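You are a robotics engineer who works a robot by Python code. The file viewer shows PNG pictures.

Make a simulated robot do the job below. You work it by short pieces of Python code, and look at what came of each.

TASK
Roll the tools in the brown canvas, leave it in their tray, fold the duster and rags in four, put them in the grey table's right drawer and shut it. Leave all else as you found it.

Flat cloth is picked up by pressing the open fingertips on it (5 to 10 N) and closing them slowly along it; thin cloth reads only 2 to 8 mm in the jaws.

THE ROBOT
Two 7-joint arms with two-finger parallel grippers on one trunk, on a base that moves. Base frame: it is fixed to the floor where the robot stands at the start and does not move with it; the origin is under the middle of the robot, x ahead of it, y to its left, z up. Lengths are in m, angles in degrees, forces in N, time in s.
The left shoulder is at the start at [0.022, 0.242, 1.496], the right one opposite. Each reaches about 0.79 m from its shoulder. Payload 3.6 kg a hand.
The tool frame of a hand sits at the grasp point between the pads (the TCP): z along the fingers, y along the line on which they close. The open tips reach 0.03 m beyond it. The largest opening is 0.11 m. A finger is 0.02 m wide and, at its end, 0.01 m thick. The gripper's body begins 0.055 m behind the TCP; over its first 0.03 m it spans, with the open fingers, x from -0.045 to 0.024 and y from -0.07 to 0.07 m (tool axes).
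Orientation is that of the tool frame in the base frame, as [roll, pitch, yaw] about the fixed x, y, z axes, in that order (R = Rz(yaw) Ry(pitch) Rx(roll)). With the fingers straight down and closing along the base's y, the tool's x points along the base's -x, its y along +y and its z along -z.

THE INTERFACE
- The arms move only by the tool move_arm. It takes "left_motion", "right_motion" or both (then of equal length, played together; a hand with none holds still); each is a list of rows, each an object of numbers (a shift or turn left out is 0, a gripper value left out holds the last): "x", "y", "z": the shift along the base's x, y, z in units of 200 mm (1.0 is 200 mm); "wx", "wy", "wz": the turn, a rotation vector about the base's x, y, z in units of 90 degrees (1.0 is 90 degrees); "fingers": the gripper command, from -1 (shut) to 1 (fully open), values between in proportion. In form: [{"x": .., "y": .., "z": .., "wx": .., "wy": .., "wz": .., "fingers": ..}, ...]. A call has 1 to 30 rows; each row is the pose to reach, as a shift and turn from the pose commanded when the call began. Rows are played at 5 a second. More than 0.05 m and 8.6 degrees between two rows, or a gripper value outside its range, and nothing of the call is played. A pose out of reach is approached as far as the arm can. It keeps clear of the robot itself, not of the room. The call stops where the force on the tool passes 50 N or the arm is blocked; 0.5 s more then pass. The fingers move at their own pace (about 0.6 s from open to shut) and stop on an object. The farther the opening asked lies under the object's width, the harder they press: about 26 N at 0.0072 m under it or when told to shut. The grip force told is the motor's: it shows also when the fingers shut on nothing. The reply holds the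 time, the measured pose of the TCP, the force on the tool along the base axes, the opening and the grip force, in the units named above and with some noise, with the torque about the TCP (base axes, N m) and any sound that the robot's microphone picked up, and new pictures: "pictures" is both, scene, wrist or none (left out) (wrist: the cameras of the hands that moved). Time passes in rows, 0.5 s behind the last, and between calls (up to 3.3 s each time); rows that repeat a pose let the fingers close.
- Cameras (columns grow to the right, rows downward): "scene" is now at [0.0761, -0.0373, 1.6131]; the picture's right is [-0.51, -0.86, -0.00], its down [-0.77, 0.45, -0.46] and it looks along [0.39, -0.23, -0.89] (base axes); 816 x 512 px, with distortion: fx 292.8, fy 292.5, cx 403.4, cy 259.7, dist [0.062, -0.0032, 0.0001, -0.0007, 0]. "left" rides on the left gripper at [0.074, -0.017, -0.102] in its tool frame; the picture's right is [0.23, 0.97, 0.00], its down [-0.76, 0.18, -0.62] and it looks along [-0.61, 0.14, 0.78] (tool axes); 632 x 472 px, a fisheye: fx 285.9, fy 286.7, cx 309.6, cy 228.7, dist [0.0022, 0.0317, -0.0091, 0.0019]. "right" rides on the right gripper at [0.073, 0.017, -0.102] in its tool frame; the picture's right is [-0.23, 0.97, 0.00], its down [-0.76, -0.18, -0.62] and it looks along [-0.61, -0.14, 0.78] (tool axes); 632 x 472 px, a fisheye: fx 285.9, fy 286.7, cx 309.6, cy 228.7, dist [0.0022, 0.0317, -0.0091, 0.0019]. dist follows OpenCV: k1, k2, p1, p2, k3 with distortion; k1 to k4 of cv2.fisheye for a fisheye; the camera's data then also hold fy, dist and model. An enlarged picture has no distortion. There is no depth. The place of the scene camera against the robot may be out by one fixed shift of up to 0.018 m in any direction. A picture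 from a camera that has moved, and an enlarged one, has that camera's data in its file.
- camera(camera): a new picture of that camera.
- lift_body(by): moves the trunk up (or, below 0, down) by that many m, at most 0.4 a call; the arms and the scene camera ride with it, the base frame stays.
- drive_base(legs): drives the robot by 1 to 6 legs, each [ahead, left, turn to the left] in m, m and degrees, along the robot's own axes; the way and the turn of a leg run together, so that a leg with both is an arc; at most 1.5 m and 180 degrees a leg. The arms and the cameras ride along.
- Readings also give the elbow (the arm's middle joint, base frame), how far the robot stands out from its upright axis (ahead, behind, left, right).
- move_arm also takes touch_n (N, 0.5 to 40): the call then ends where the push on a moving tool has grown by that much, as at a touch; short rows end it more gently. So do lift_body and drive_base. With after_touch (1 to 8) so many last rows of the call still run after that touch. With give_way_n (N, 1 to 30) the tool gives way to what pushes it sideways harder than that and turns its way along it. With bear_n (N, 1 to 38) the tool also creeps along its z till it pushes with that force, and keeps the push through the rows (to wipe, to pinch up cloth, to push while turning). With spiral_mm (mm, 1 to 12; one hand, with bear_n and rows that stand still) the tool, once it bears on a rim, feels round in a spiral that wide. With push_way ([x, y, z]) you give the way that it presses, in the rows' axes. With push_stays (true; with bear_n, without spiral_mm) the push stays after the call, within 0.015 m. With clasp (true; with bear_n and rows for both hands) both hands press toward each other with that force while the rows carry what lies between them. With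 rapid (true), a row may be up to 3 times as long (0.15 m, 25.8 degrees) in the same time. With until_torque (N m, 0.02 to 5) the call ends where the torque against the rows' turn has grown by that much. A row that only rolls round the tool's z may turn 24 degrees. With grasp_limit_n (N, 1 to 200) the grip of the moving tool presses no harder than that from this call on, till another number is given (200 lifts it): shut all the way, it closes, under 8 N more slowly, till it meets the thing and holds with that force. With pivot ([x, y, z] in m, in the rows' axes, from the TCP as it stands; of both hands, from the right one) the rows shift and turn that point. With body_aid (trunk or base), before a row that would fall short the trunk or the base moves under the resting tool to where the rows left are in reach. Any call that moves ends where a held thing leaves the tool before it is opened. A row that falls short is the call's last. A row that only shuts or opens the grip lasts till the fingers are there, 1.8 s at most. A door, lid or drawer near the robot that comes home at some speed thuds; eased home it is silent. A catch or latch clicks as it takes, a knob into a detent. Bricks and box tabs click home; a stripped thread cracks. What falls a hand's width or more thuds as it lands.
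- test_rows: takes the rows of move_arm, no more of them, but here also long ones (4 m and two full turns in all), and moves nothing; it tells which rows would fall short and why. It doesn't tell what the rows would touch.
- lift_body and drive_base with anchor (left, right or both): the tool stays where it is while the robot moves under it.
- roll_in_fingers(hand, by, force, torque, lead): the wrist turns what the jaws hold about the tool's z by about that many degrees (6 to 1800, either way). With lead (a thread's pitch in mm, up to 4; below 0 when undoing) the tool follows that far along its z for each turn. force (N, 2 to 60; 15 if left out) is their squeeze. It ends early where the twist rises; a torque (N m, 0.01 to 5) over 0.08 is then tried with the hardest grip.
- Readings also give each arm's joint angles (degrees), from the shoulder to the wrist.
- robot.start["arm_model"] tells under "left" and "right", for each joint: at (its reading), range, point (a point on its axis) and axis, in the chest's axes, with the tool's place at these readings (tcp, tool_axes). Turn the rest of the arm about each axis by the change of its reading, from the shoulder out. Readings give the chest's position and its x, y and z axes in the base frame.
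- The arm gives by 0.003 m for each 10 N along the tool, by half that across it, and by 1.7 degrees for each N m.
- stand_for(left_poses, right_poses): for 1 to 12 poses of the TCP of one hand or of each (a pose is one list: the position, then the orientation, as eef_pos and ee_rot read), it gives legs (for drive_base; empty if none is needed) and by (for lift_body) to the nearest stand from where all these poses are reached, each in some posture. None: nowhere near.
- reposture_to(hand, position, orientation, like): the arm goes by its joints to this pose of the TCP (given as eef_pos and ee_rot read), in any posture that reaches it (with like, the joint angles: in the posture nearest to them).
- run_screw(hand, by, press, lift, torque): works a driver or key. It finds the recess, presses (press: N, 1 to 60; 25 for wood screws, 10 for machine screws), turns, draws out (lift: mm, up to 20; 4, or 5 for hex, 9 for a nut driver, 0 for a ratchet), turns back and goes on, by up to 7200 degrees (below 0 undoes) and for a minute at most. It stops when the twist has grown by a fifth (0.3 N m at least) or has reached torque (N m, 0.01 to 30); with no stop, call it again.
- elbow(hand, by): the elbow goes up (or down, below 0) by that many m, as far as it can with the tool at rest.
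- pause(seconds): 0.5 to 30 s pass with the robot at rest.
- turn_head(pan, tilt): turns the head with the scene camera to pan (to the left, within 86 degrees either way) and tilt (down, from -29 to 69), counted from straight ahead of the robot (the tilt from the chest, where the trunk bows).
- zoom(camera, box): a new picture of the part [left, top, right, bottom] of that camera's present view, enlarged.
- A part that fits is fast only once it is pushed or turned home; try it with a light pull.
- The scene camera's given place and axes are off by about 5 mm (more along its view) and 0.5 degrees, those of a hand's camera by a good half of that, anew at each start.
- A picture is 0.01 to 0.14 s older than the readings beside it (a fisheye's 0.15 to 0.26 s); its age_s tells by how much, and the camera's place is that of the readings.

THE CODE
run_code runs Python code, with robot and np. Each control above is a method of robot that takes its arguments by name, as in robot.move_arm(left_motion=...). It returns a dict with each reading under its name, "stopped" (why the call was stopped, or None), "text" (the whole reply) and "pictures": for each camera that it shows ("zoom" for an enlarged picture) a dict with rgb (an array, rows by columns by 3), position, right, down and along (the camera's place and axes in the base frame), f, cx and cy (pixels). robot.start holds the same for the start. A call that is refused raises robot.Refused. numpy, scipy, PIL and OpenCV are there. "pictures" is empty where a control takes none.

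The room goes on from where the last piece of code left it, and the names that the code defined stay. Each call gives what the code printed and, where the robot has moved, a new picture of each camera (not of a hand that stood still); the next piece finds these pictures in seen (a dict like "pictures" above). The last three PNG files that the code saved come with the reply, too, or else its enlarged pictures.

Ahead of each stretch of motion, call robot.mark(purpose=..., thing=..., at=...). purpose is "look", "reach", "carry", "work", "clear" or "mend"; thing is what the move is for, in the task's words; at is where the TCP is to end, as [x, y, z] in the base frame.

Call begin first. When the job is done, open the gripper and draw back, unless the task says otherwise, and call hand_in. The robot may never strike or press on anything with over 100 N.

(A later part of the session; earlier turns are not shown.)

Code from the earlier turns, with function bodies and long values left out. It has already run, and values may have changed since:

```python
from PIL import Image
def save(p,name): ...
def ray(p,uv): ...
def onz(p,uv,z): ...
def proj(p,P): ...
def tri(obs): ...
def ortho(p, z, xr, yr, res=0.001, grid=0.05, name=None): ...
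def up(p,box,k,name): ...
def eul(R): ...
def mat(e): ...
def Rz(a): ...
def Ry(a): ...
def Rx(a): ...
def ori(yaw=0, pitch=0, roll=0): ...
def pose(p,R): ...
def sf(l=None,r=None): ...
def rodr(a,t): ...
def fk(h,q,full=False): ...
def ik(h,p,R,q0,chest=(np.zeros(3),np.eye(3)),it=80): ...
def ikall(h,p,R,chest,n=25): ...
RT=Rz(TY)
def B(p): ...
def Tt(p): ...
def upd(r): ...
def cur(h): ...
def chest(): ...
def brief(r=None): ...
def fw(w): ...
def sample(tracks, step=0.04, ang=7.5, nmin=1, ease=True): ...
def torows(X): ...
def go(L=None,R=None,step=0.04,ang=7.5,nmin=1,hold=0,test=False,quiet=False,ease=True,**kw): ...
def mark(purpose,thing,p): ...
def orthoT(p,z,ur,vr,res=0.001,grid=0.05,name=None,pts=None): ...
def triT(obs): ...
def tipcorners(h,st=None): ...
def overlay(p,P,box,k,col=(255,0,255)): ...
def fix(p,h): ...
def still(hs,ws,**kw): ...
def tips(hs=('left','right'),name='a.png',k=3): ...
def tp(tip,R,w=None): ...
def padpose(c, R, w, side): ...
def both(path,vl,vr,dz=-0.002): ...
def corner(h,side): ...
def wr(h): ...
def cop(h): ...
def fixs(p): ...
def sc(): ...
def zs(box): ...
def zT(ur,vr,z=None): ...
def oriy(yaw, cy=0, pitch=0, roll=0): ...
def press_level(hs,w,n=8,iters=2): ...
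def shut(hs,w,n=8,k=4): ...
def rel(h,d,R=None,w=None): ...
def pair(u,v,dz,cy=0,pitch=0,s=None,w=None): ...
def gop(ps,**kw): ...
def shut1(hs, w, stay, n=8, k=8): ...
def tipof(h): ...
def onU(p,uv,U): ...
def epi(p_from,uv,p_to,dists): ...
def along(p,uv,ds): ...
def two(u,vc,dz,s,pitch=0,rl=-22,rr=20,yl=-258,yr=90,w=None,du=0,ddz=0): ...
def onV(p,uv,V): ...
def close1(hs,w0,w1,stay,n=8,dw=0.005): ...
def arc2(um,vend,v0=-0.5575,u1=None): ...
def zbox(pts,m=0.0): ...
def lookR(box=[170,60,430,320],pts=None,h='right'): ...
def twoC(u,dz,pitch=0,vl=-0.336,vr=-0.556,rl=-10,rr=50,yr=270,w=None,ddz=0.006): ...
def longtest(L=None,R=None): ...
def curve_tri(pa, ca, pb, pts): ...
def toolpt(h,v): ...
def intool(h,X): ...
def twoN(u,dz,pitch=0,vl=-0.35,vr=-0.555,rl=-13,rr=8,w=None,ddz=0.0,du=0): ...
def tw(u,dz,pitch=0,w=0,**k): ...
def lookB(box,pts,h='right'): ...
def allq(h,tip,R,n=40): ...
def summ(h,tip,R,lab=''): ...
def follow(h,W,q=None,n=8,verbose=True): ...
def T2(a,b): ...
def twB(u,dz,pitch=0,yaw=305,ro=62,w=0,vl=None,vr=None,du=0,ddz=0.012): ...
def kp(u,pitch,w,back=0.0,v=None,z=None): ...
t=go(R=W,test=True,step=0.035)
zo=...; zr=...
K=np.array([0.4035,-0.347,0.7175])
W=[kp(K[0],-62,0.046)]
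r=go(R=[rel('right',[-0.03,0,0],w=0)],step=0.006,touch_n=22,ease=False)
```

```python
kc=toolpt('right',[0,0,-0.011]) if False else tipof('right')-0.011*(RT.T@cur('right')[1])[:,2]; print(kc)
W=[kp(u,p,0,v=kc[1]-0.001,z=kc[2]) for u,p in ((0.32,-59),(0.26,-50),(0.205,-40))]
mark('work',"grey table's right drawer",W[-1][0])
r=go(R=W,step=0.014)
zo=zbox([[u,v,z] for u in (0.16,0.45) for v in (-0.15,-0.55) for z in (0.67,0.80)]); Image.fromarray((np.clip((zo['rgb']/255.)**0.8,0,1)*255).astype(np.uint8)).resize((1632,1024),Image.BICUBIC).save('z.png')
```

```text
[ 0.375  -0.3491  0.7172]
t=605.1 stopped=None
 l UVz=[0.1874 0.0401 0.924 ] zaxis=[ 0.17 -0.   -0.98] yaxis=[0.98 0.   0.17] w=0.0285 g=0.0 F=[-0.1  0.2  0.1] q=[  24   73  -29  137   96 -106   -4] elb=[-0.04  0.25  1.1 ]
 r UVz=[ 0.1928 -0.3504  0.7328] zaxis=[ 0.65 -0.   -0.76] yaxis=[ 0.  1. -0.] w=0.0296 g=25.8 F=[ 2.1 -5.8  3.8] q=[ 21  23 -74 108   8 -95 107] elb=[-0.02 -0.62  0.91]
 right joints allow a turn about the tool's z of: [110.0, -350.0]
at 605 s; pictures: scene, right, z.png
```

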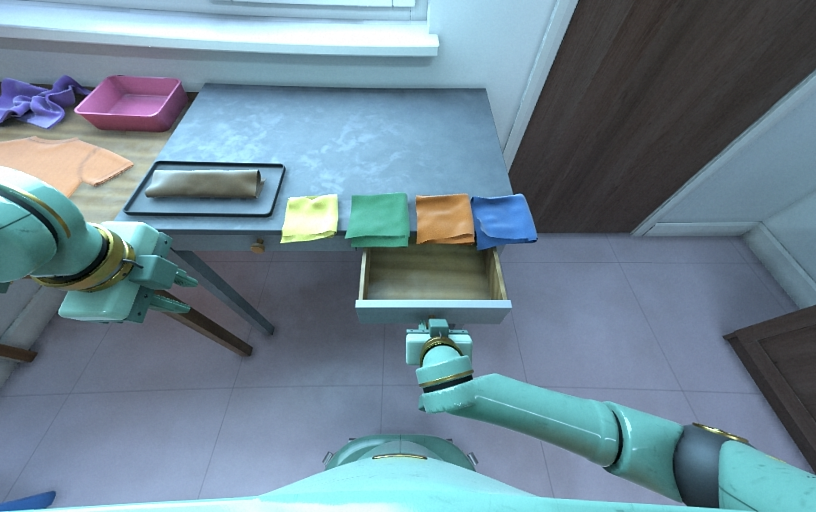

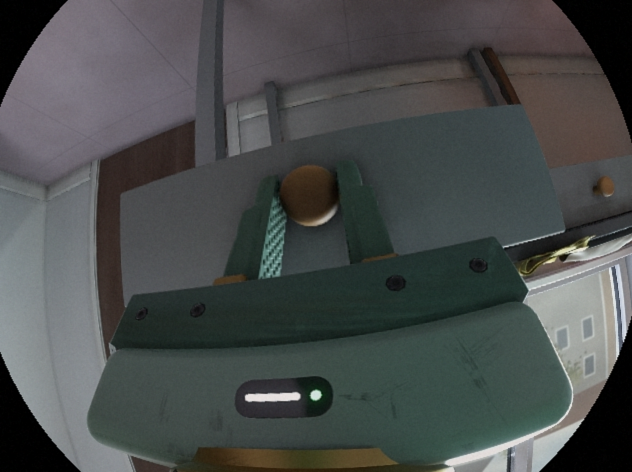

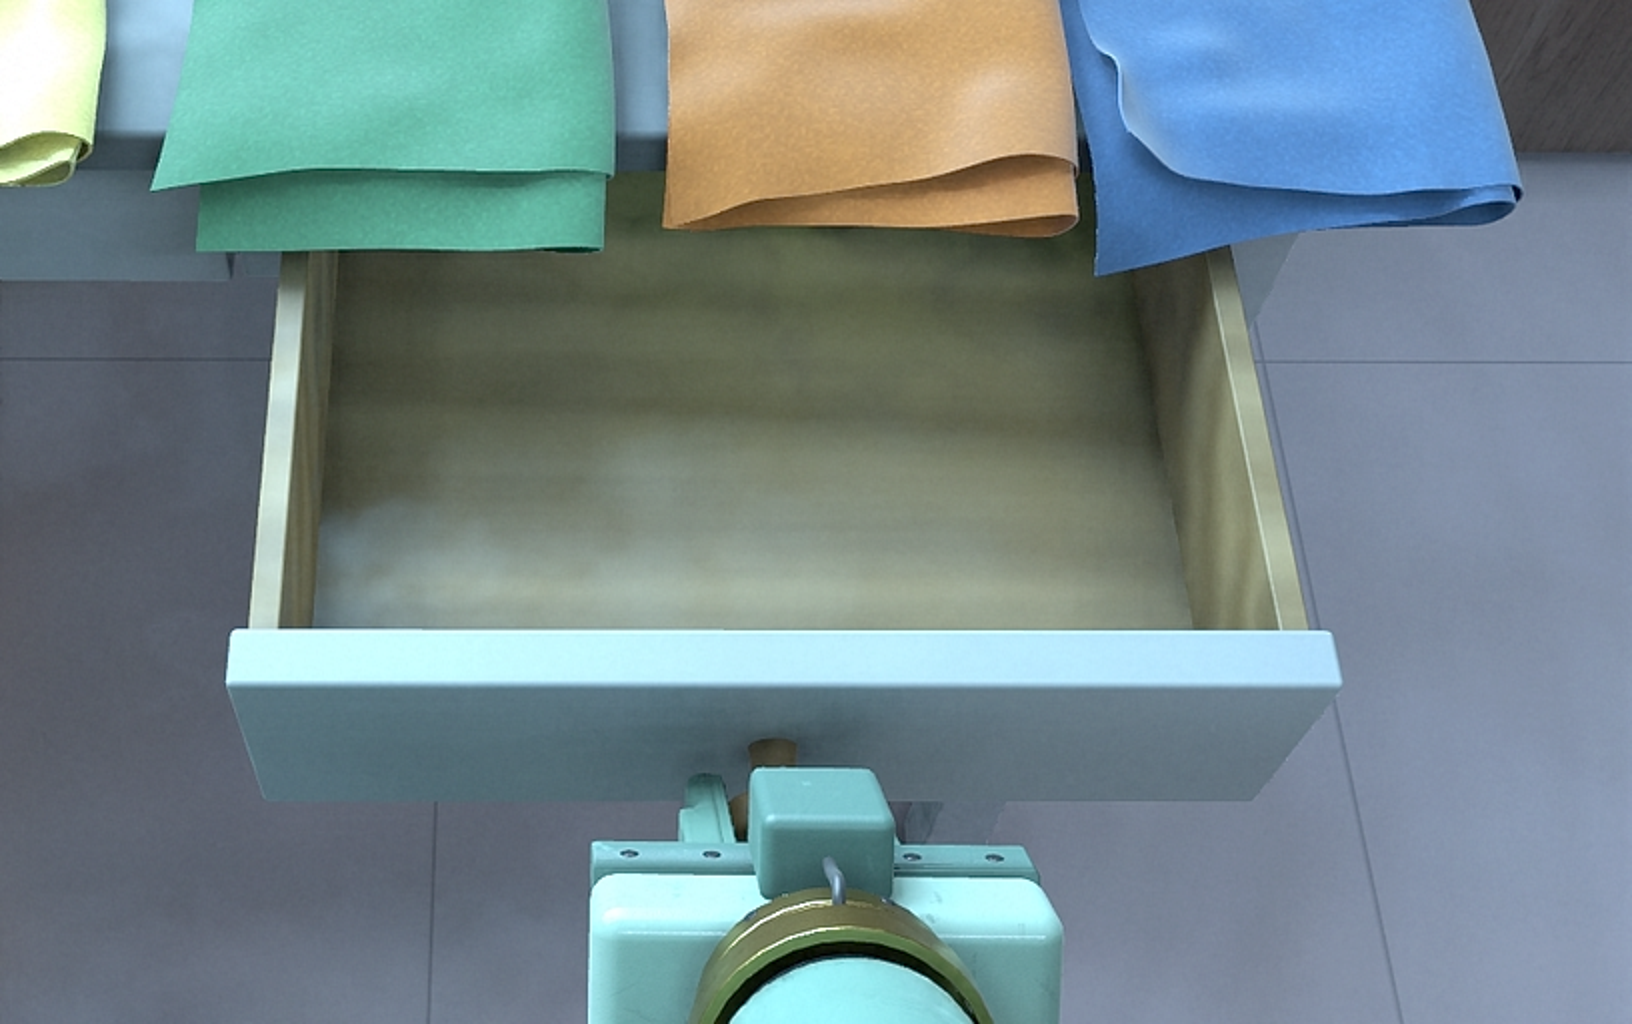

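```python
kc=tipof('right')-0.011*(RT.T@cur('right')[1])[:,2]; print(kc)
W=[kp(u,p,0,v=kc[1]-dv,z=kc[2]+dz) for u,p,dv,dz in ((0.15,-28,0.0015,0.002),(0.10,-16,0.002,0.003))]
t=go(R=W,test=True,step=0.008)
mark('work',"grey table's right drawer",W[-1][0])
r=go(R=W,step=0.008,touch_n=12,ease=False)
print(tipof('right')-0.011*(RT.T@cur('right')[1])[:,2])
zo=zbox([[u,v,z] for u in (0.08,0.45) for v in (-0.15,-0.55) for z in (0.67,0.80)]); Image.fromarray((np.clip((zo['rgb']/255.)**0.8,0,1)*255).astype(np.uint8)).resize((1632,1024),Image.BICUBIC).save('z.png')
```

```text
[ 0.2052 -0.3504  0.7184]
14 rows: every row is in reach
t=609.5 stopped=None
 l UVz=[0.1877 0.0403 0.9239] zaxis=[ 0.17 -0.   -0.98] yaxis=[0.98 0.   0.17] w=0.0285 g=0.0 F=[-0.1  0.3  0. ] q=[  24   73  -29  137   96 -106   -4] elb=[-0.04  0.25  1.1 ]
 r UVz=[ 0.0944 -0.3511  0.7383] zaxis=[ 0.27  0.   -0.96] yaxis=[-0.  1.  0.] w=0.0296 g=25.8 F=[ 3.2 -1.8 -2.3] q=[  10   22  -65  120   36 -116  105] elb=[-0.07 -0.62  0.9 ]
 right joints allow a turn about the tool's z of: [100.0, -340.0]
[ 0.0995 -0.351   0.72  ]
at 609 s; pictures: scene, right, z.png
```

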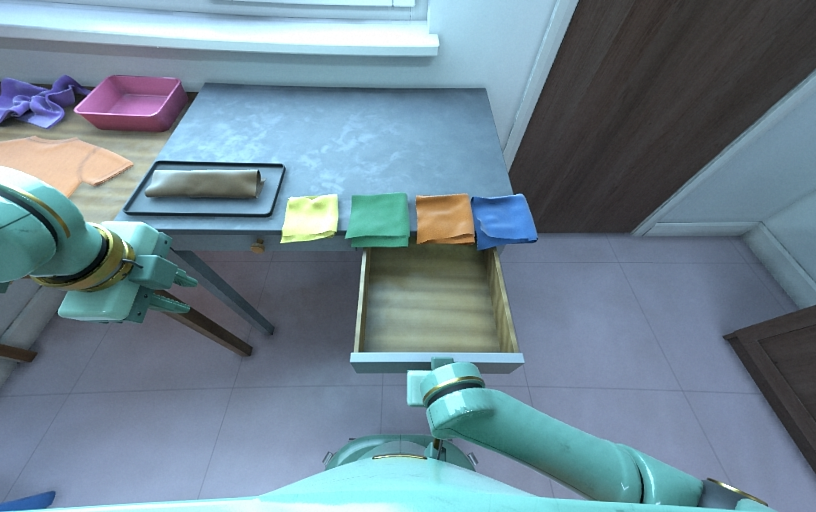

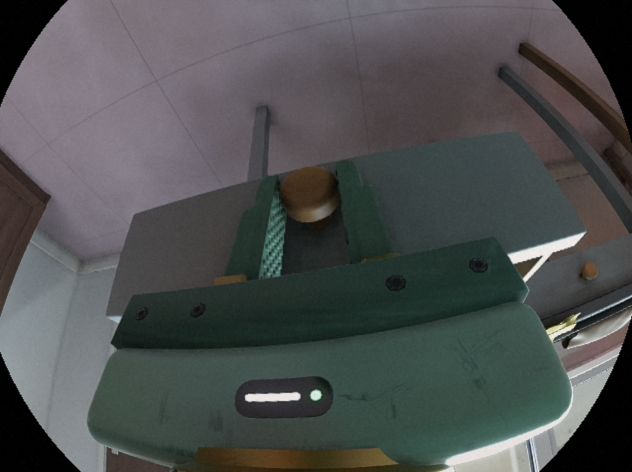

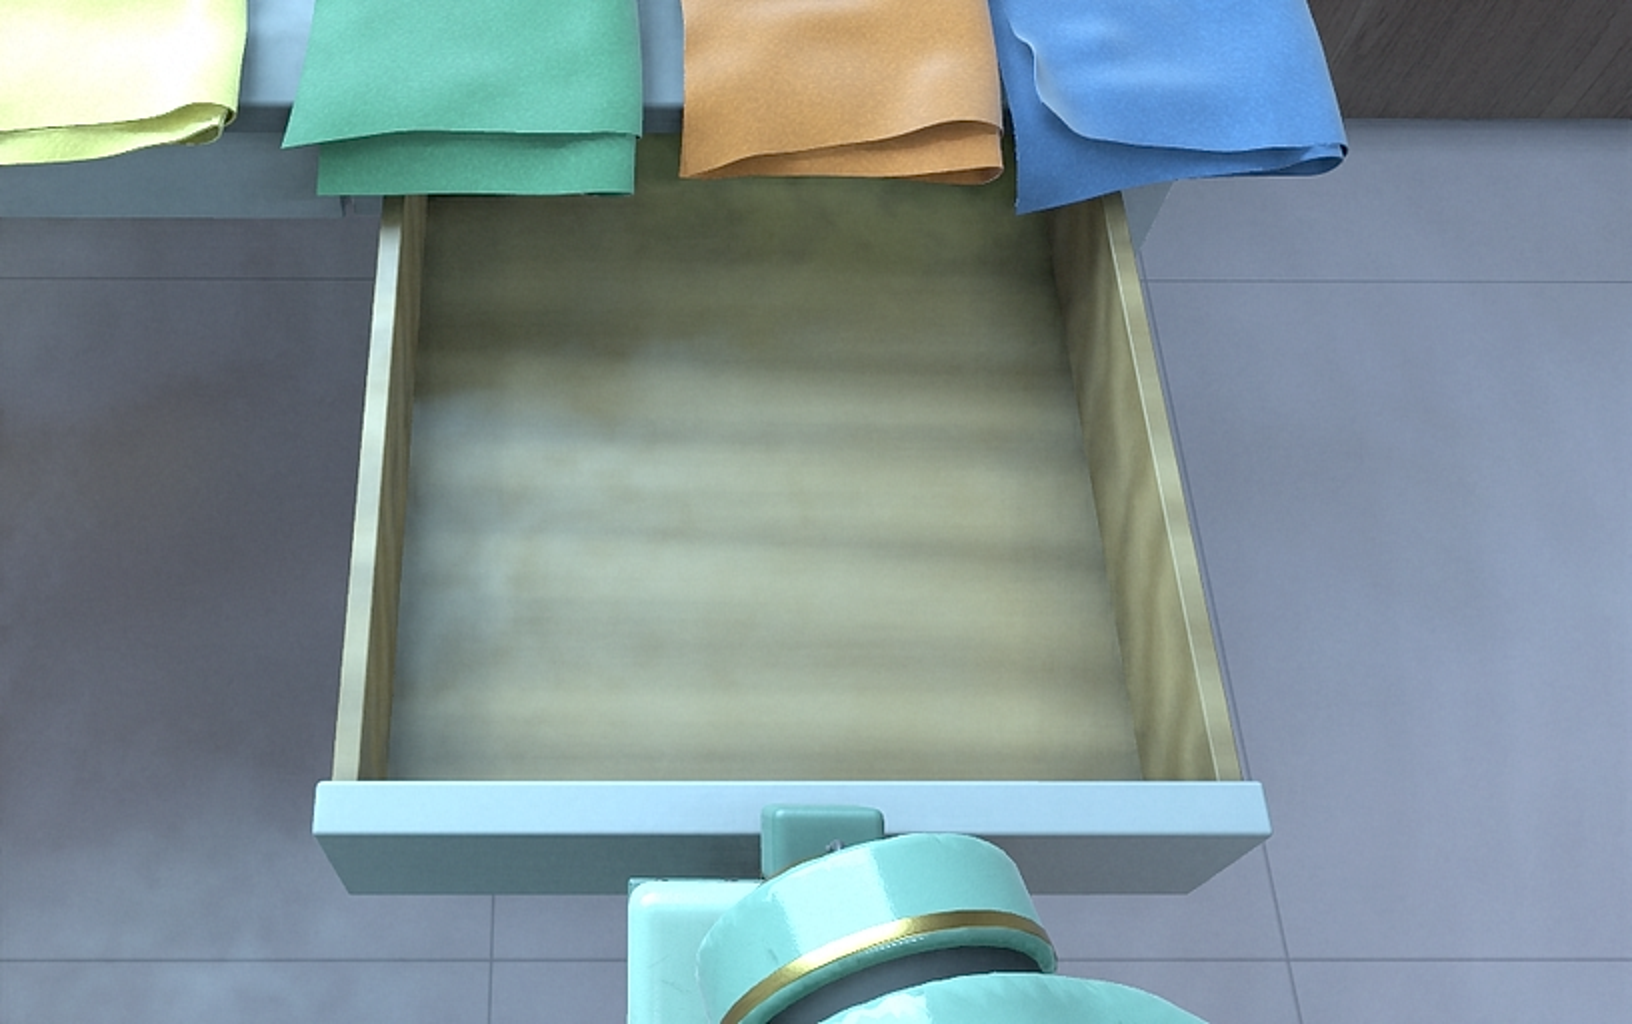

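```python
Uf=0.0995+0.0225
print('front top',np.round(onU(zo,np.array([(313,835),(1272,835)])/2,Uf),4))
print('front bottom',np.round(onU(zo,np.array([(350,894),(1188,894)])/2,Uf),4))
zt=0.762
print('front inner top',np.round(Tt(onz(zo,np.array([(318,783),(1260,783)])/2,zt)),4))
for zz in (0.755,0.745):
    print('side tops',zz,np.round(Tt(onz(zo,np.array([(332,778),(359,778),(1222,778),(1243,778),(383,200),(403,200),(1104,200),(1122,200)])/2,zz)),4).tolist())
for zz in (0.69,0.683):
    print('floor',zz,np.round(Tt(onz(zo,np.array([(388,778),(1143,778),(425,210),(1050,240)])/2,zz)),4).tolist())
print(Tt(zo['position']))
```

```text
front top [[ 0.122  -0.1909  0.765 ]
 [ 0.122  -0.5053  0.7685]]
front bottom [[ 0.122  -0.1902  0.6688]
 [ 0.122  -0.5067  0.673 ]]
front inner top [[ 0.1396 -0.1904  0.762 ]
 [ 0.1404 -0.5075  0.762 ]]
side tops 0.755 [[0.1431, -0.1938, 0.755], [0.1431, -0.203, 0.755], [0.1438, -0.4976, 0.755], [0.1439, -0.5048, 0.755], [0.3815, -0.1933, 0.755], [0.3816, -0.2016, 0.755], [0.3823, -0.4952, 0.755], [0.3823, -0.5027, 0.755]]
side tops 0.745 [[0.1457, -0.1921, 0.745], [0.1457, -0.2015, 0.745], [0.1464, -0.5013, 0.745], [0.1465, -0.5086, 0.745], [0.3883, -0.1916, 0.745], [0.3884, -0.2001, 0.745], [0.3891, -0.4988, 0.745], [0.3891, -0.5065, 0.745]]
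floor 0.69 [[0.1599, -0.2043, 0.69], [0.1606, -0.4916, 0.69], [0.4202, -0.2023, 0.69], [0.4043, -0.4906, 0.69]]
floor 0.683 [[0.1617, -0.2033, 0.683], [0.1624, -0.4939, 0.683], [0.4249, -0.2013, 0.683], [0.4088, -0.4929, 0.683]]
[-0.0027 -0.2882  1.3198]
at 609 s; pictures: none, as the robot has not moved
```

```python
kc=tipof('right')-0.011*(RT.T@cur('right')[1])[:,2]
W=[kp(0.068,-9,0,v=kc[1]-0.0005,z=kc[2])]
t=go(R=W,test=True,step=0.008)
if 'every row' in t['text']:
    mark('work',"grey table's right drawer",W[-1][0])
    r=go(R=W,step=0.008,touch_n=10,ease=False)
kc=tipof('right')-0.011*(RT.T@cur('right')[1])[:,2]; print(kc)
# next: let go and go to the orange packet
Rk=cur('right')[1]; tk=tipof('right')
W1=[tp(tk,Rk,0.048),tp(tk+[-0.003,0,0.07],Rk,0.048)]
W2=[tp([0.17,-0.37,0.83],ori(35,-25,0),0.04),tp([0.335,-0.378,0.805],ori(90,-70,0),0.04)]
longtest(R=W1+W2+[tp([0.40,-0.378,0.79],ori(90,-70,0),0.04),tp([0.35,-0.38,0.88],ori(90,-55,0),0),tp([0.345,-0.423,0.79],ori(90,-50,0),0),tp([0.285,-0.423,0.70],ori(90,-35,0),0)])
```

```text
5 rows: every row is in reach
t=611.1 stopped=None
 l UVz=[0.1877 0.0401 0.9238] zaxis=[ 0.17 -0.   -0.98] yaxis=[0.98 0.   0.17] w=0.0285 g=0.1 F=[-0.   0.2  0. ] q=[  24   73  -29  137   96 -106   -4] elb=[-0.04  0.25  1.1 ]
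 r UVz=[ 0.0653 -0.3512  0.7391] zaxis=[ 0.16 -0.   -0.99] yaxis=[0. 1. 0.] w=0.0296 g=25.8 F=[ 3.  -4.  -2.1] q=[   7   21  -63  121   42 -122  107] elb=[-0.08 -0.61  0.89]
 right joints allow a turn about the tool's z of: [90.0, -340.0]
[ 0.0683 -0.3512  0.7203]
right hand would fall short: row 2, 3, 4 (row 2: the arm would meet the robot's body; short by 0.055 m and 0.0 degrees; another posture of the arm reaches the last pose; with body_aid the robot looks for a place from which the rows are in reach)
at 611 s; pictures: scene, right
```

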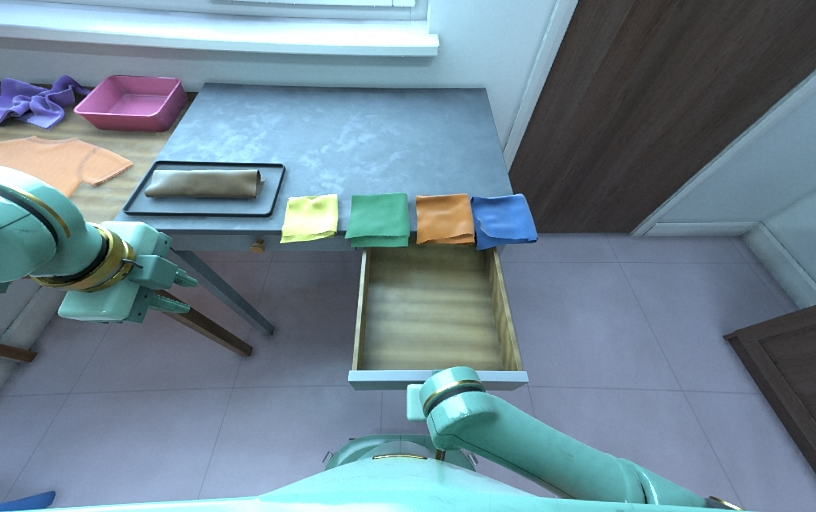

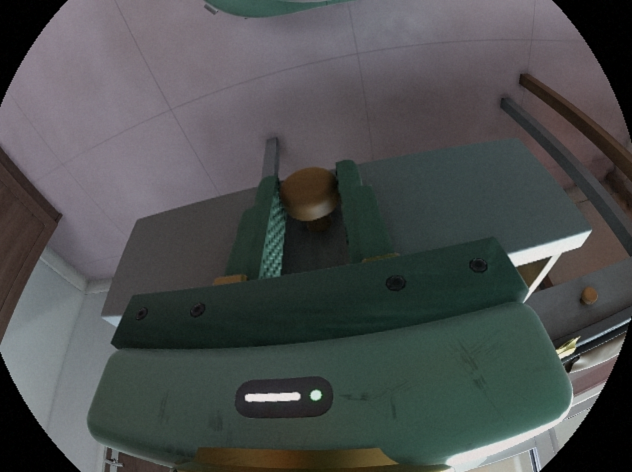

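```python
W1=[tp(tk,Rk,0.046),tp([0.067,-0.352,0.74],ori(0,-1,2),0.046),tp([0.068,-0.362,0.778],ori(0,4,6),0.046)]
W2=[tp([0.15,-0.38,0.815],ori(25,-10,6),0.04),tp([0.26,-0.38,0.82],ori(60,-42,3),0.04),tp([0.335,-0.378,0.805],ori(90,-70,0),0.04)]
longtest(R=W1+W2+[tp([0.40,-0.378,0.79],ori(90,-70,0),0.04),tp([0.35,-0.38,0.88],ori(90,-55,0),0),tp([0.345,-0.423,0.79],ori(90,-50,0),0),tp([0.285,-0.423,0.70],ori(90,-35,0),0)])
go(R=W1+W2,test=True,step=0.03)
# lowest points of the hand along the path
def handpts(h,p,R):
    sy=0.017 if h=='right' else -0.017
    P=[[x,y,z] for x in (-0.045,0.024) for y in (-0.07,0.07) for z in (-0.055,-0.13)]+[[0.073+a,sy+b,-0.102+c] for a in (-0.02,0.03) for b in (-0.025,0.025) for c in (-0.04,0.01)]
    return p+np.array(P)@(RT.T@R).T
for p,R_,w in W2+[tp([0.40,-0.378,0.79],ori(90,-70,0),0.04),tp([0.285,-0.423,0.70],ori(90,-35,0),0)]:
    P=handpts('right',p,R_); print(np.round(P[np.argsort(P[:,2])[:4]],3).tolist())
```

```text
every row is in reach
23 rows: every row is in reach
[[0.144, -0.462, 0.892], [0.084, -0.336, 0.895], [0.205, -0.433, 0.906], [0.145, -0.307, 0.909]]
[[0.149, -0.37, 0.835], [0.116, -0.454, 0.849], [0.172, -0.311, 0.86], [0.133, -0.411, 0.868]]
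[[0.231, -0.333, 0.768], [0.231, -0.402, 0.768], [0.161, -0.402, 0.794], [0.161, -0.333, 0.794]]
[[0.296, -0.333, 0.753], [0.296, -0.402, 0.753], [0.226, -0.402, 0.779], [0.226, -0.333, 0.779]]
[[0.179, -0.378, 0.729], [0.179, -0.447, 0.729], [0.181, -0.526, 0.776], [0.181, -0.476, 0.776]]
at 611 s; pictures: scene
```

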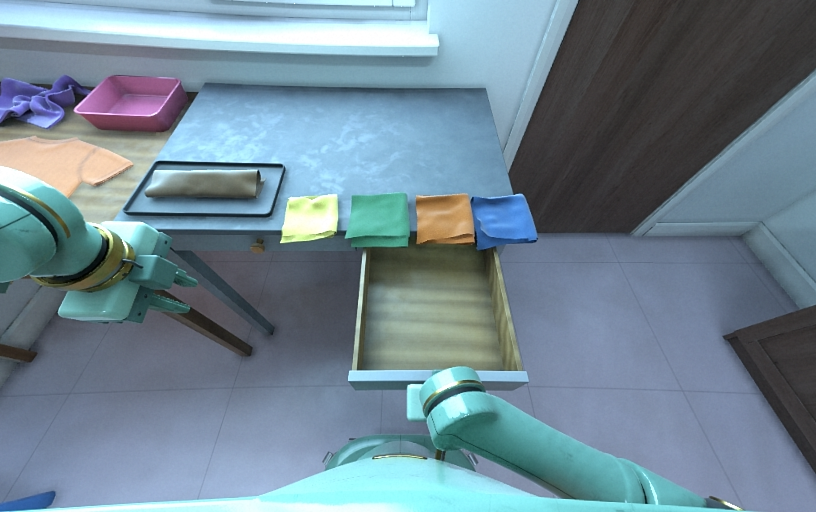

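```python
W2=[tp([0.15,-0.38,0.815],ori(25,-10,6),0.04),tp([0.26,-0.38,0.825],ori(60,-45,3),0.04),tp([0.338,-0.378,0.795],ori(90,-78,0),0.04)]
WL=[tp([0.24,-0.06,0.88],ori(-90,-28,0),0.035),tp([0.30,-0.19,0.86],ori(-90,-55,0),0.04),tp([0.33,-0.235,0.825],ori(-90,-70,0),0.04)]
WL[-1]=tp([0.335,-0.24,0.80],ori(-90,-76,0),0.04)
WL.insert(2,tp([0.322,-0.238,0.84],ori(-90,-66,0),0.04))
W2.insert(2,tp([0.315,-0.379,0.812],ori(80,-66,1),0.04))
mark('clear',"grey table's right drawer",W1[-1][0])
r=go(R=W1,nmin=6,step=0.02,ease=False,quiet=True); print(r['stopped'])
t=go(L=WL,R=W2,test=True,step=0.035)
for p,R_,w in WL:
    P=handpts('left',p,R_); print(np.round(P[np.argsort(P[:,2])[:3]],3).tolist())
if 'every row' in t['text']:
    mark('reach','orange rag',W2[-1][0])
    r=go(L=WL,R=W2,step=0.035)
    zr,zo=lookB([190,30,430,270],[[u,v,z] for u in (0.32,0.50) for v in (-0.15,-0.47) for z in (0.76,0.82)],'right')
    z=robot.zoom(camera='left',box=[190,30,430,270])['pictures']['zoom']; zl=fix(z,'left'); Image.fromarray((np.clip((z['rgb']/255.)**0.7,0,1)*255).astype(np.uint8)).resize((1264,1264),Image.BICUBIC).save('zl.png')
```

```text
None
18 rows: every row is in reach
[[0.138, -0.105, 0.922], [0.138, -0.036, 0.922], [0.146, 0.043, 0.968]]
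[[0.19, -0.235, 0.851], [0.19, -0.166, 0.851], [0.129, -0.166, 0.894]]
[[0.216, -0.283, 0.811], [0.216, -0.214, 0.811], [0.147, -0.214, 0.841]]
[[0.236, -0.285, 0.753], [0.236, -0.216, 0.753], [0.163, -0.216, 0.771]]
t=616.7 stopped=None
 l UVz=[ 0.306  -0.2404  0.8077] zaxis=[ 0.97  0.   -0.24] yaxis=[ 0.24 -0.    0.97] w=0.0403 g=0.0 F=[-0.3 -0.6  1.4] q=[ 33  18 -81  94 -24 -88  31] elb=[0.04 0.03 0.92]
 r UVz=[ 0.309  -0.379   0.8015] zaxis=[ 0.98  0.   -0.21] yaxis=[-0.21  0.   -0.98] w=0.0396 g=0.0 F=[-1.8 -0.4 -0.1] q=[ 42  27 -94  97 -18 -94  45] elb=[ 0.07 -0.64  0.95]
 left joints allow a turn about the tool's z of: [270.0, -180.0] | right joints allow a turn about the tool's z of: [180.0, -270.0]
at 617 s; pictures: scene, right, left, z.png, zr.png, zl.png
```

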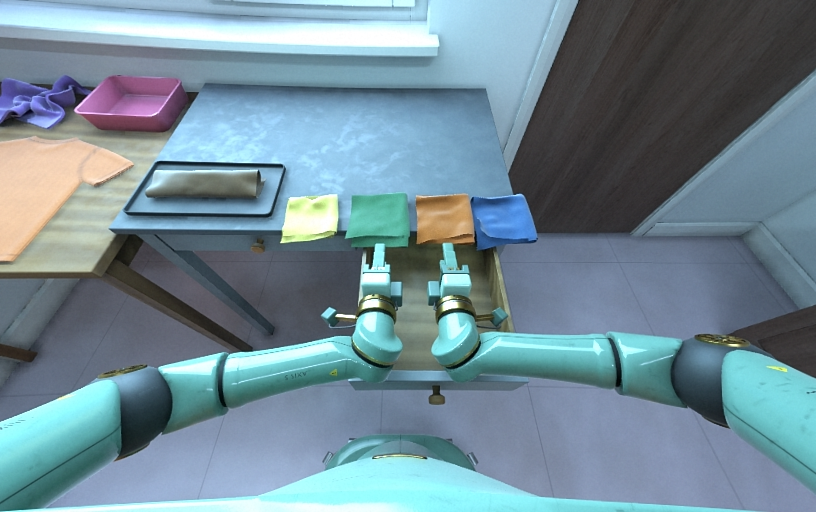

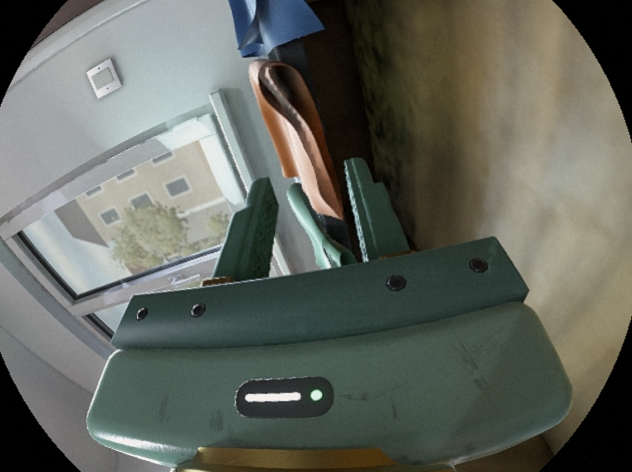

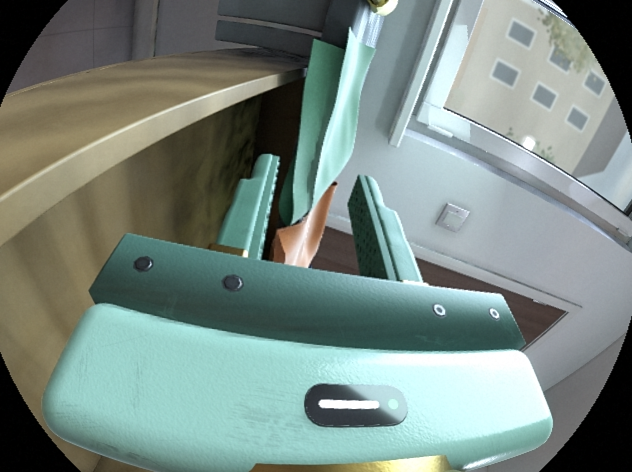

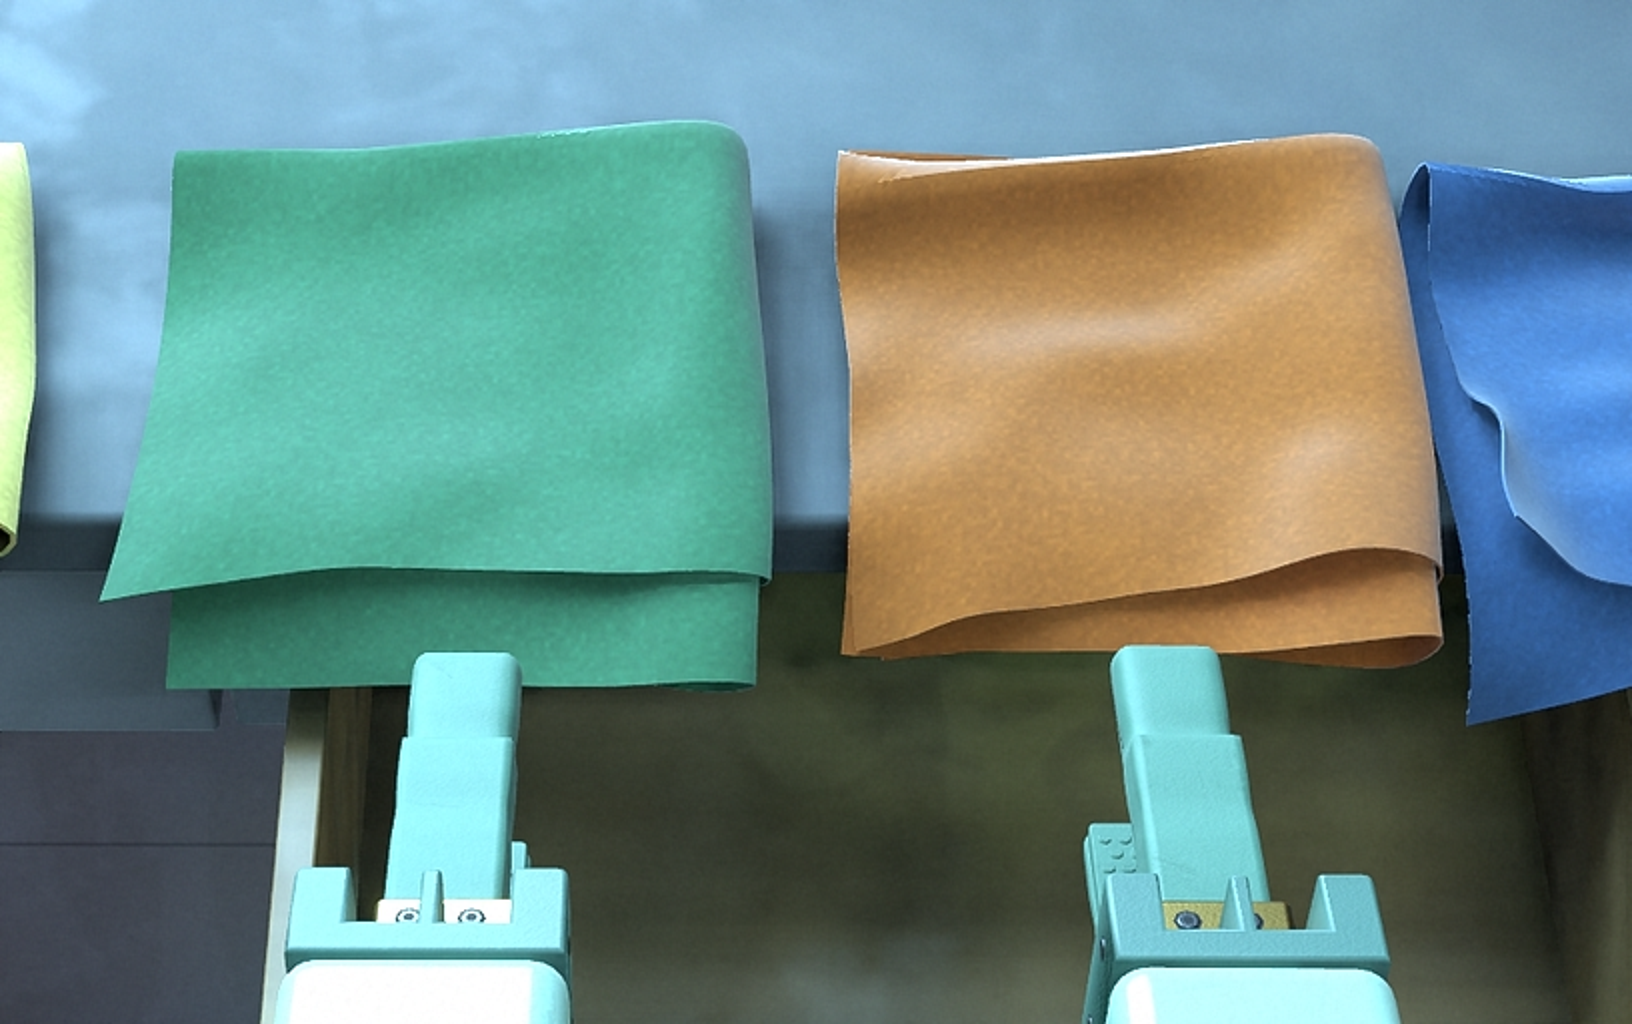

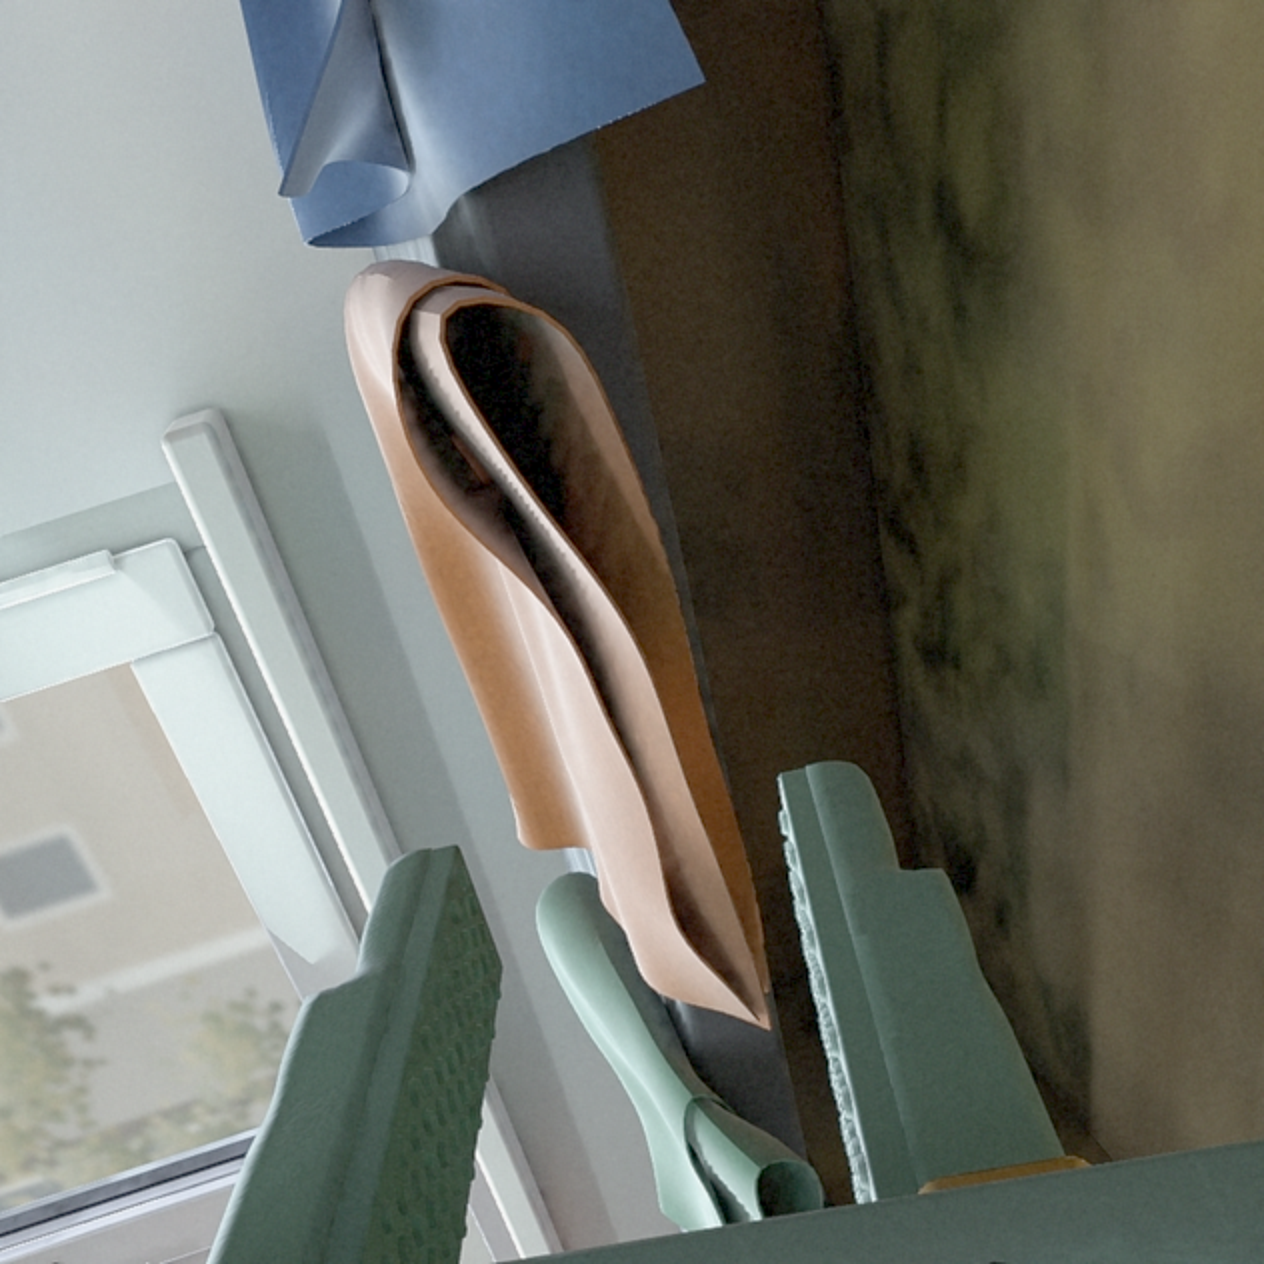

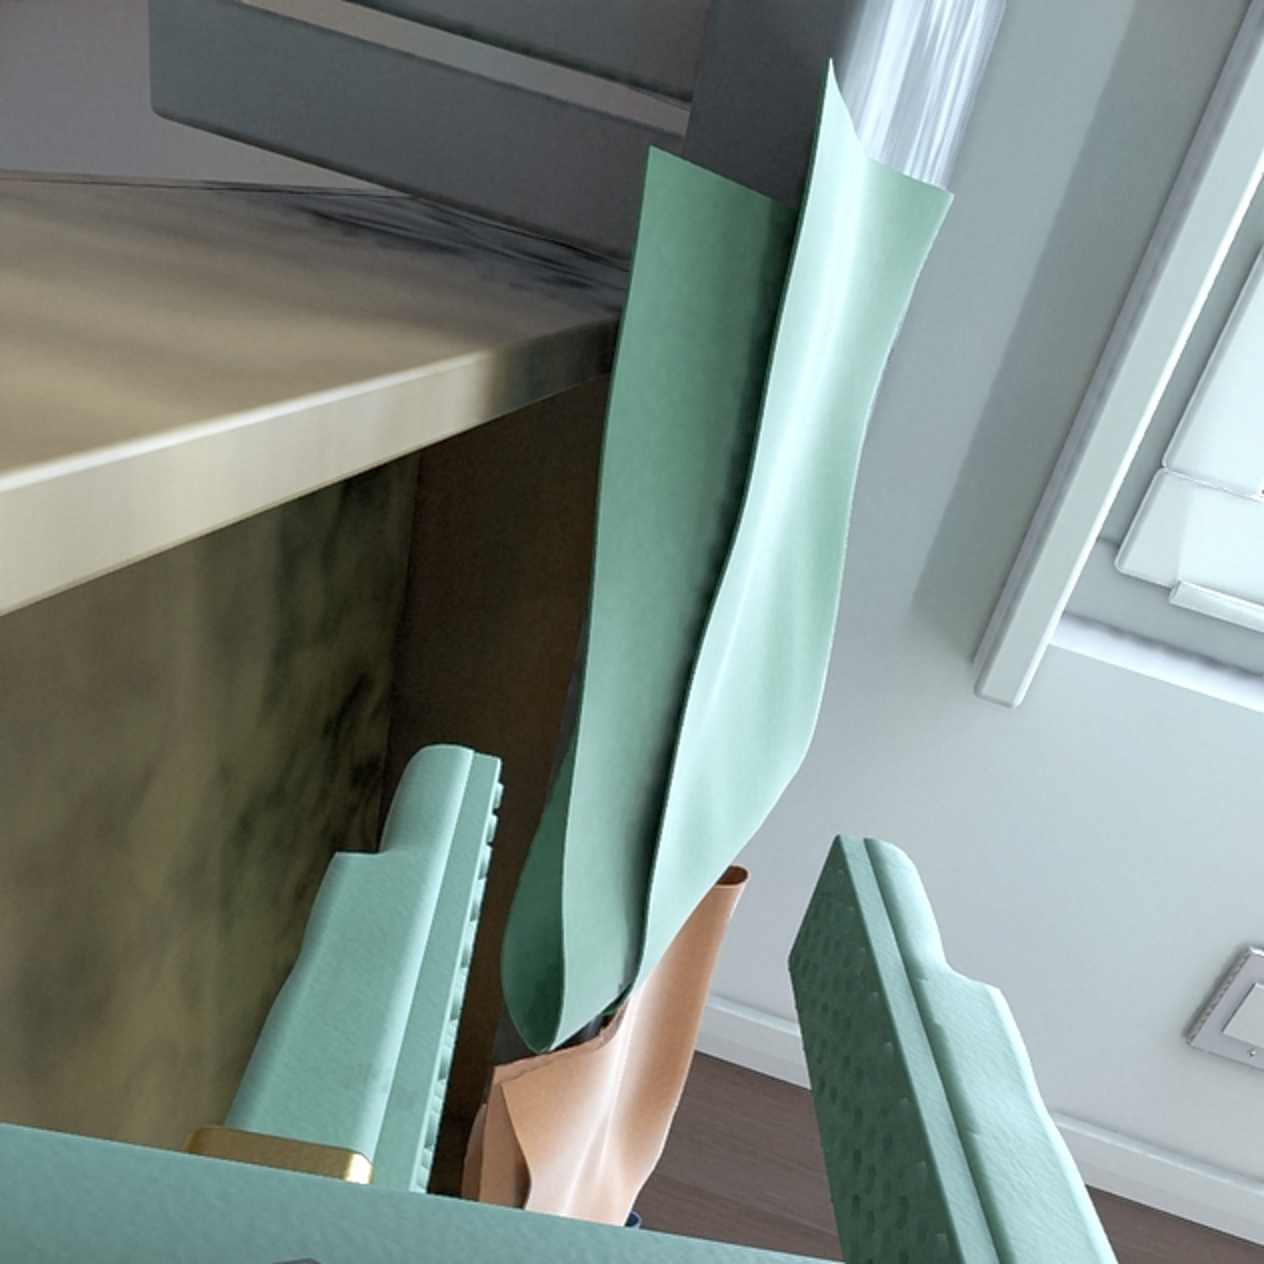

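```python
print('green inner'); curve_tri(zo,[(167,688),(400,687),(600,686),(755,684)],zl,[(650,147),(610,400),(595,570),(580,720),(565,900)])
print('green top'); curve_tri(zo,[(100,600),(220,582),(340,568),(470,569),(600,575),(770,580)],zl,[(830,60),(790,270),(750,480),(715,600),(680,730),(650,900)])
print('table edge L'); curve_tri(zo,[(20,520),(200,521)],zl,[(838,50),(850,5)]); curve_tri(zo,[(0,571),(200,572)],zl,[(690,110),(705,10)])
print('orange top'); curve_tri(zo,[(860,652),(990,612),(1150,592),(1270,570),(1380,548),(1440,570)],zr,[(680,930),(640,790),(590,680),(540,590),(430,470)])
print('orange 2nd'); curve_tri(zo,[(860,654),(1100,652),(1250,650),(1400,636),(1440,640)],zr,[(720,900),(680,770),(630,640),(550,530)])
print('orange bottom'); curve_tri(zo,[(880,658),(1100,653),(1220,656),(1300,663),(1400,667),(1440,650)],zr,[(760,940),(720,770),(680,600),(620,430)])
print('table edge R'); curve_tri(zo,[(1420,525),(1480,525)],zr,[(455,215)]);  curve_tri(zo,[(1420,574),(1500,574)],zr,[(600,180),(620,280)])
print(tipof('left'),tipof('right'))
```

```text
green inner
(650, 147) (array([ 0.3697, -0.1701,  0.7753]), [0.0002, 0.0002]) [167. 688.]
(610, 400) (array([ 0.3693, -0.1968,  0.7764]), [0.0002, 0.0002]) [291. 687.]
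(595, 570) (array([ 0.3672, -0.2168,  0.7795]), [0.0001, 0.0001]) [379. 687.]
(580, 720) (array([ 0.3655, -0.2373,  0.7822]), [0.0002, 0.0002]) [473. 687.]
(565, 900) (array([ 0.363 , -0.266 ,  0.7863]), [0.0, 0.0]) [607. 686.]
green top
(830, 60) (array([ 0.3818, -0.1579,  0.7916]), [0.0001, 0.0001]) [106. 599.]
(790, 270) (array([ 0.3845, -0.1785,  0.793 ]), [0.0001, 0.0001]) [201. 585.]
(750, 480) (array([ 0.3869, -0.2039,  0.7949]), [0.0001, 0.0001]) [318. 571.]
(715, 600) (array([ 0.388 , -0.2218,  0.7944]), [0.0, 0.0]) [403. 568.]
(680, 730) (array([ 0.3873, -0.2427,  0.7946]), [0.0002, 0.0002]) [499. 570.]
(650, 900) (array([ 0.3837, -0.2729,  0.7976]), [0.0001, 0.0001]) [640. 576.]
table edge L
(838, 50) (array([ 0.4046, -0.1552,  0.7894]), [0.0001, 0.0001]) [105. 520.]
(850, 5) (array([ 0.4046, -0.1507,  0.7894]), [0.0, 0.0]) [ 85. 520.]
(690, 110) (array([ 0.4036, -0.1654,  0.772 ]), [0.0001, 0.0001]) [163. 572.]
(705, 10) (array([ 0.4043, -0.155 ,  0.7711]), [0.0001, 0.0001]) [118. 572.]
orange top
(680, 930) (array([ 0.3807, -0.3431,  0.7861]), [0.0, 0.0]) [965. 620.]
(640, 790) (array([ 0.3856, -0.3679,  0.7864]), [0.0001, 0.0001]) [1078.  601.]
(590, 680) (array([ 0.3865, -0.3877,  0.7898]), [0.0001, 0.0001]) [1173.  588.]
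(540, 590) (array([ 0.3874, -0.4023,  0.7934]), [0.0, 0.0]) [1241.  575.]
(430, 470) (array([ 0.385 , -0.4223,  0.8037]), [0.0001, 0.0001]) [1345.  555.]
orange 2nd
(720, 900) (array([ 0.3773, -0.3483,  0.7786]), [0.0001, 0.0001]) [987. 653.]
(680, 770) (array([ 0.3762, -0.3735,  0.7806]), [0.0001, 0.0001]) [1104.  652.]
(630, 640) (array([ 0.3742, -0.3959,  0.784 ]), [0.0001, 0.0001]) [1211.  651.]
(550, 530) (array([ 0.3703, -0.4141,  0.7914]), [0.0002, 0.0002]) [1304.  645.]
orange bottom
(760, 940) (array([ 0.38  , -0.3366,  0.7729]), [0.0001, 0.0001]) [932. 657.]
(720, 770) (array([ 0.3804, -0.3698,  0.7739]), [0.0002, 0.0002]) [1084.  653.]
(680, 600) (array([ 0.3791, -0.3977,  0.7749]), [0.0001, 0.0001]) [1212.  656.]
(620, 430) (array([ 0.374 , -0.4222,  0.7791]), [0.0002, 0.0002]) [1330.  664.]
table edge R
(455, 215) (array([ 0.4036, -0.4475,  0.79  ]), [0.0, 0.0]) [1439.  525.]
(600, 180) (array([ 0.4052, -0.4471,  0.7696]), [0.0005, 0.0005]) [1420.  574.]
(620, 280) (array([ 0.4006, -0.4407,  0.7727]), [0.0059, 0.0059]) [1420.  574.]
[ 0.3351 -0.2404  0.8004] [ 0.3383 -0.3788  0.7953]
at 617 s; pictures: none, as the robot has not moved
```

```python
RL=ori(-90,-79,0); RR=ori(90,-79,0)
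def both(uz,vl=-0.24,vr=-0.378,w=0.04,dl=0.003):
    return [(tp([u,vl,z+dl],RL,w),tp([u,vr,z],RR,w)) for u,z in uz]
P1=both([(0.365,0.786),(0.4035,0.785)])
P2=both([(0.402,0.791),(0.398,0.798),(0.398,0.804),(0.4045,0.805)])
gop(P1+P2,test=True,step=0.014)
mark('reach','green and orange rags',P1[-1][1][0])
r=gop(P1,step=0.014,quiet=True); print(r['stopped'],r['left_ft_force'],r['right_ft_force'])
r=gop(P2,step=0.005,ease=False)
def two_zoom(box=[220,70,420,270],g=0.7,name='zz.png'):
    out={}; ims=[]
    for h in ('left','right'):
        z=robot.zoom(camera=h,box=box)['pictures']['zoom']; out[h]=fix(z,h); ims.append(np.array(Image.fromarray((np.clip((z['rgb']/255.)**g,0,1)*255).astype(np.uint8)).resize((948,948),Image.BICUBIC)))
    Image.fromarray(np.hstack(ims)).save(name); return out
zz=two_zoom()
```

```text
8 rows: every row is in reach
None [-0.6, -0.5, 1.2] [-1.9, -0.1, -0.4]
t=620.5 stopped=None
 l UVz=[ 0.375  -0.2399  0.8139] zaxis=[ 0.98  0.   -0.19] yaxis=[ 0.19 -0.    0.98] w=0.0403 g=0.0 F=[-0.5 -0.6  1. ] q=[ 40  15 -80  83 -25 -80  32] elb=[0.07 0.01 0.94]
 r UVz=[ 0.3745 -0.3783  0.8107] zaxis=[ 0.98 -0.   -0.19] yaxis=[-0.19  0.   -0.98] w=0.0396 g=0.0 F=[-2.  -0.4 -0.3] q=[ 49  24 -93  88 -17 -86  44] elb=[ 0.1  -0.62  0.97]
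 left joints allow a turn about the tool's z of: [260.0, -170.0] | right joints allow a turn about the tool's z of: [180.0, -260.0]
at 621 s; pictures: scene, right, left, zz.png
```

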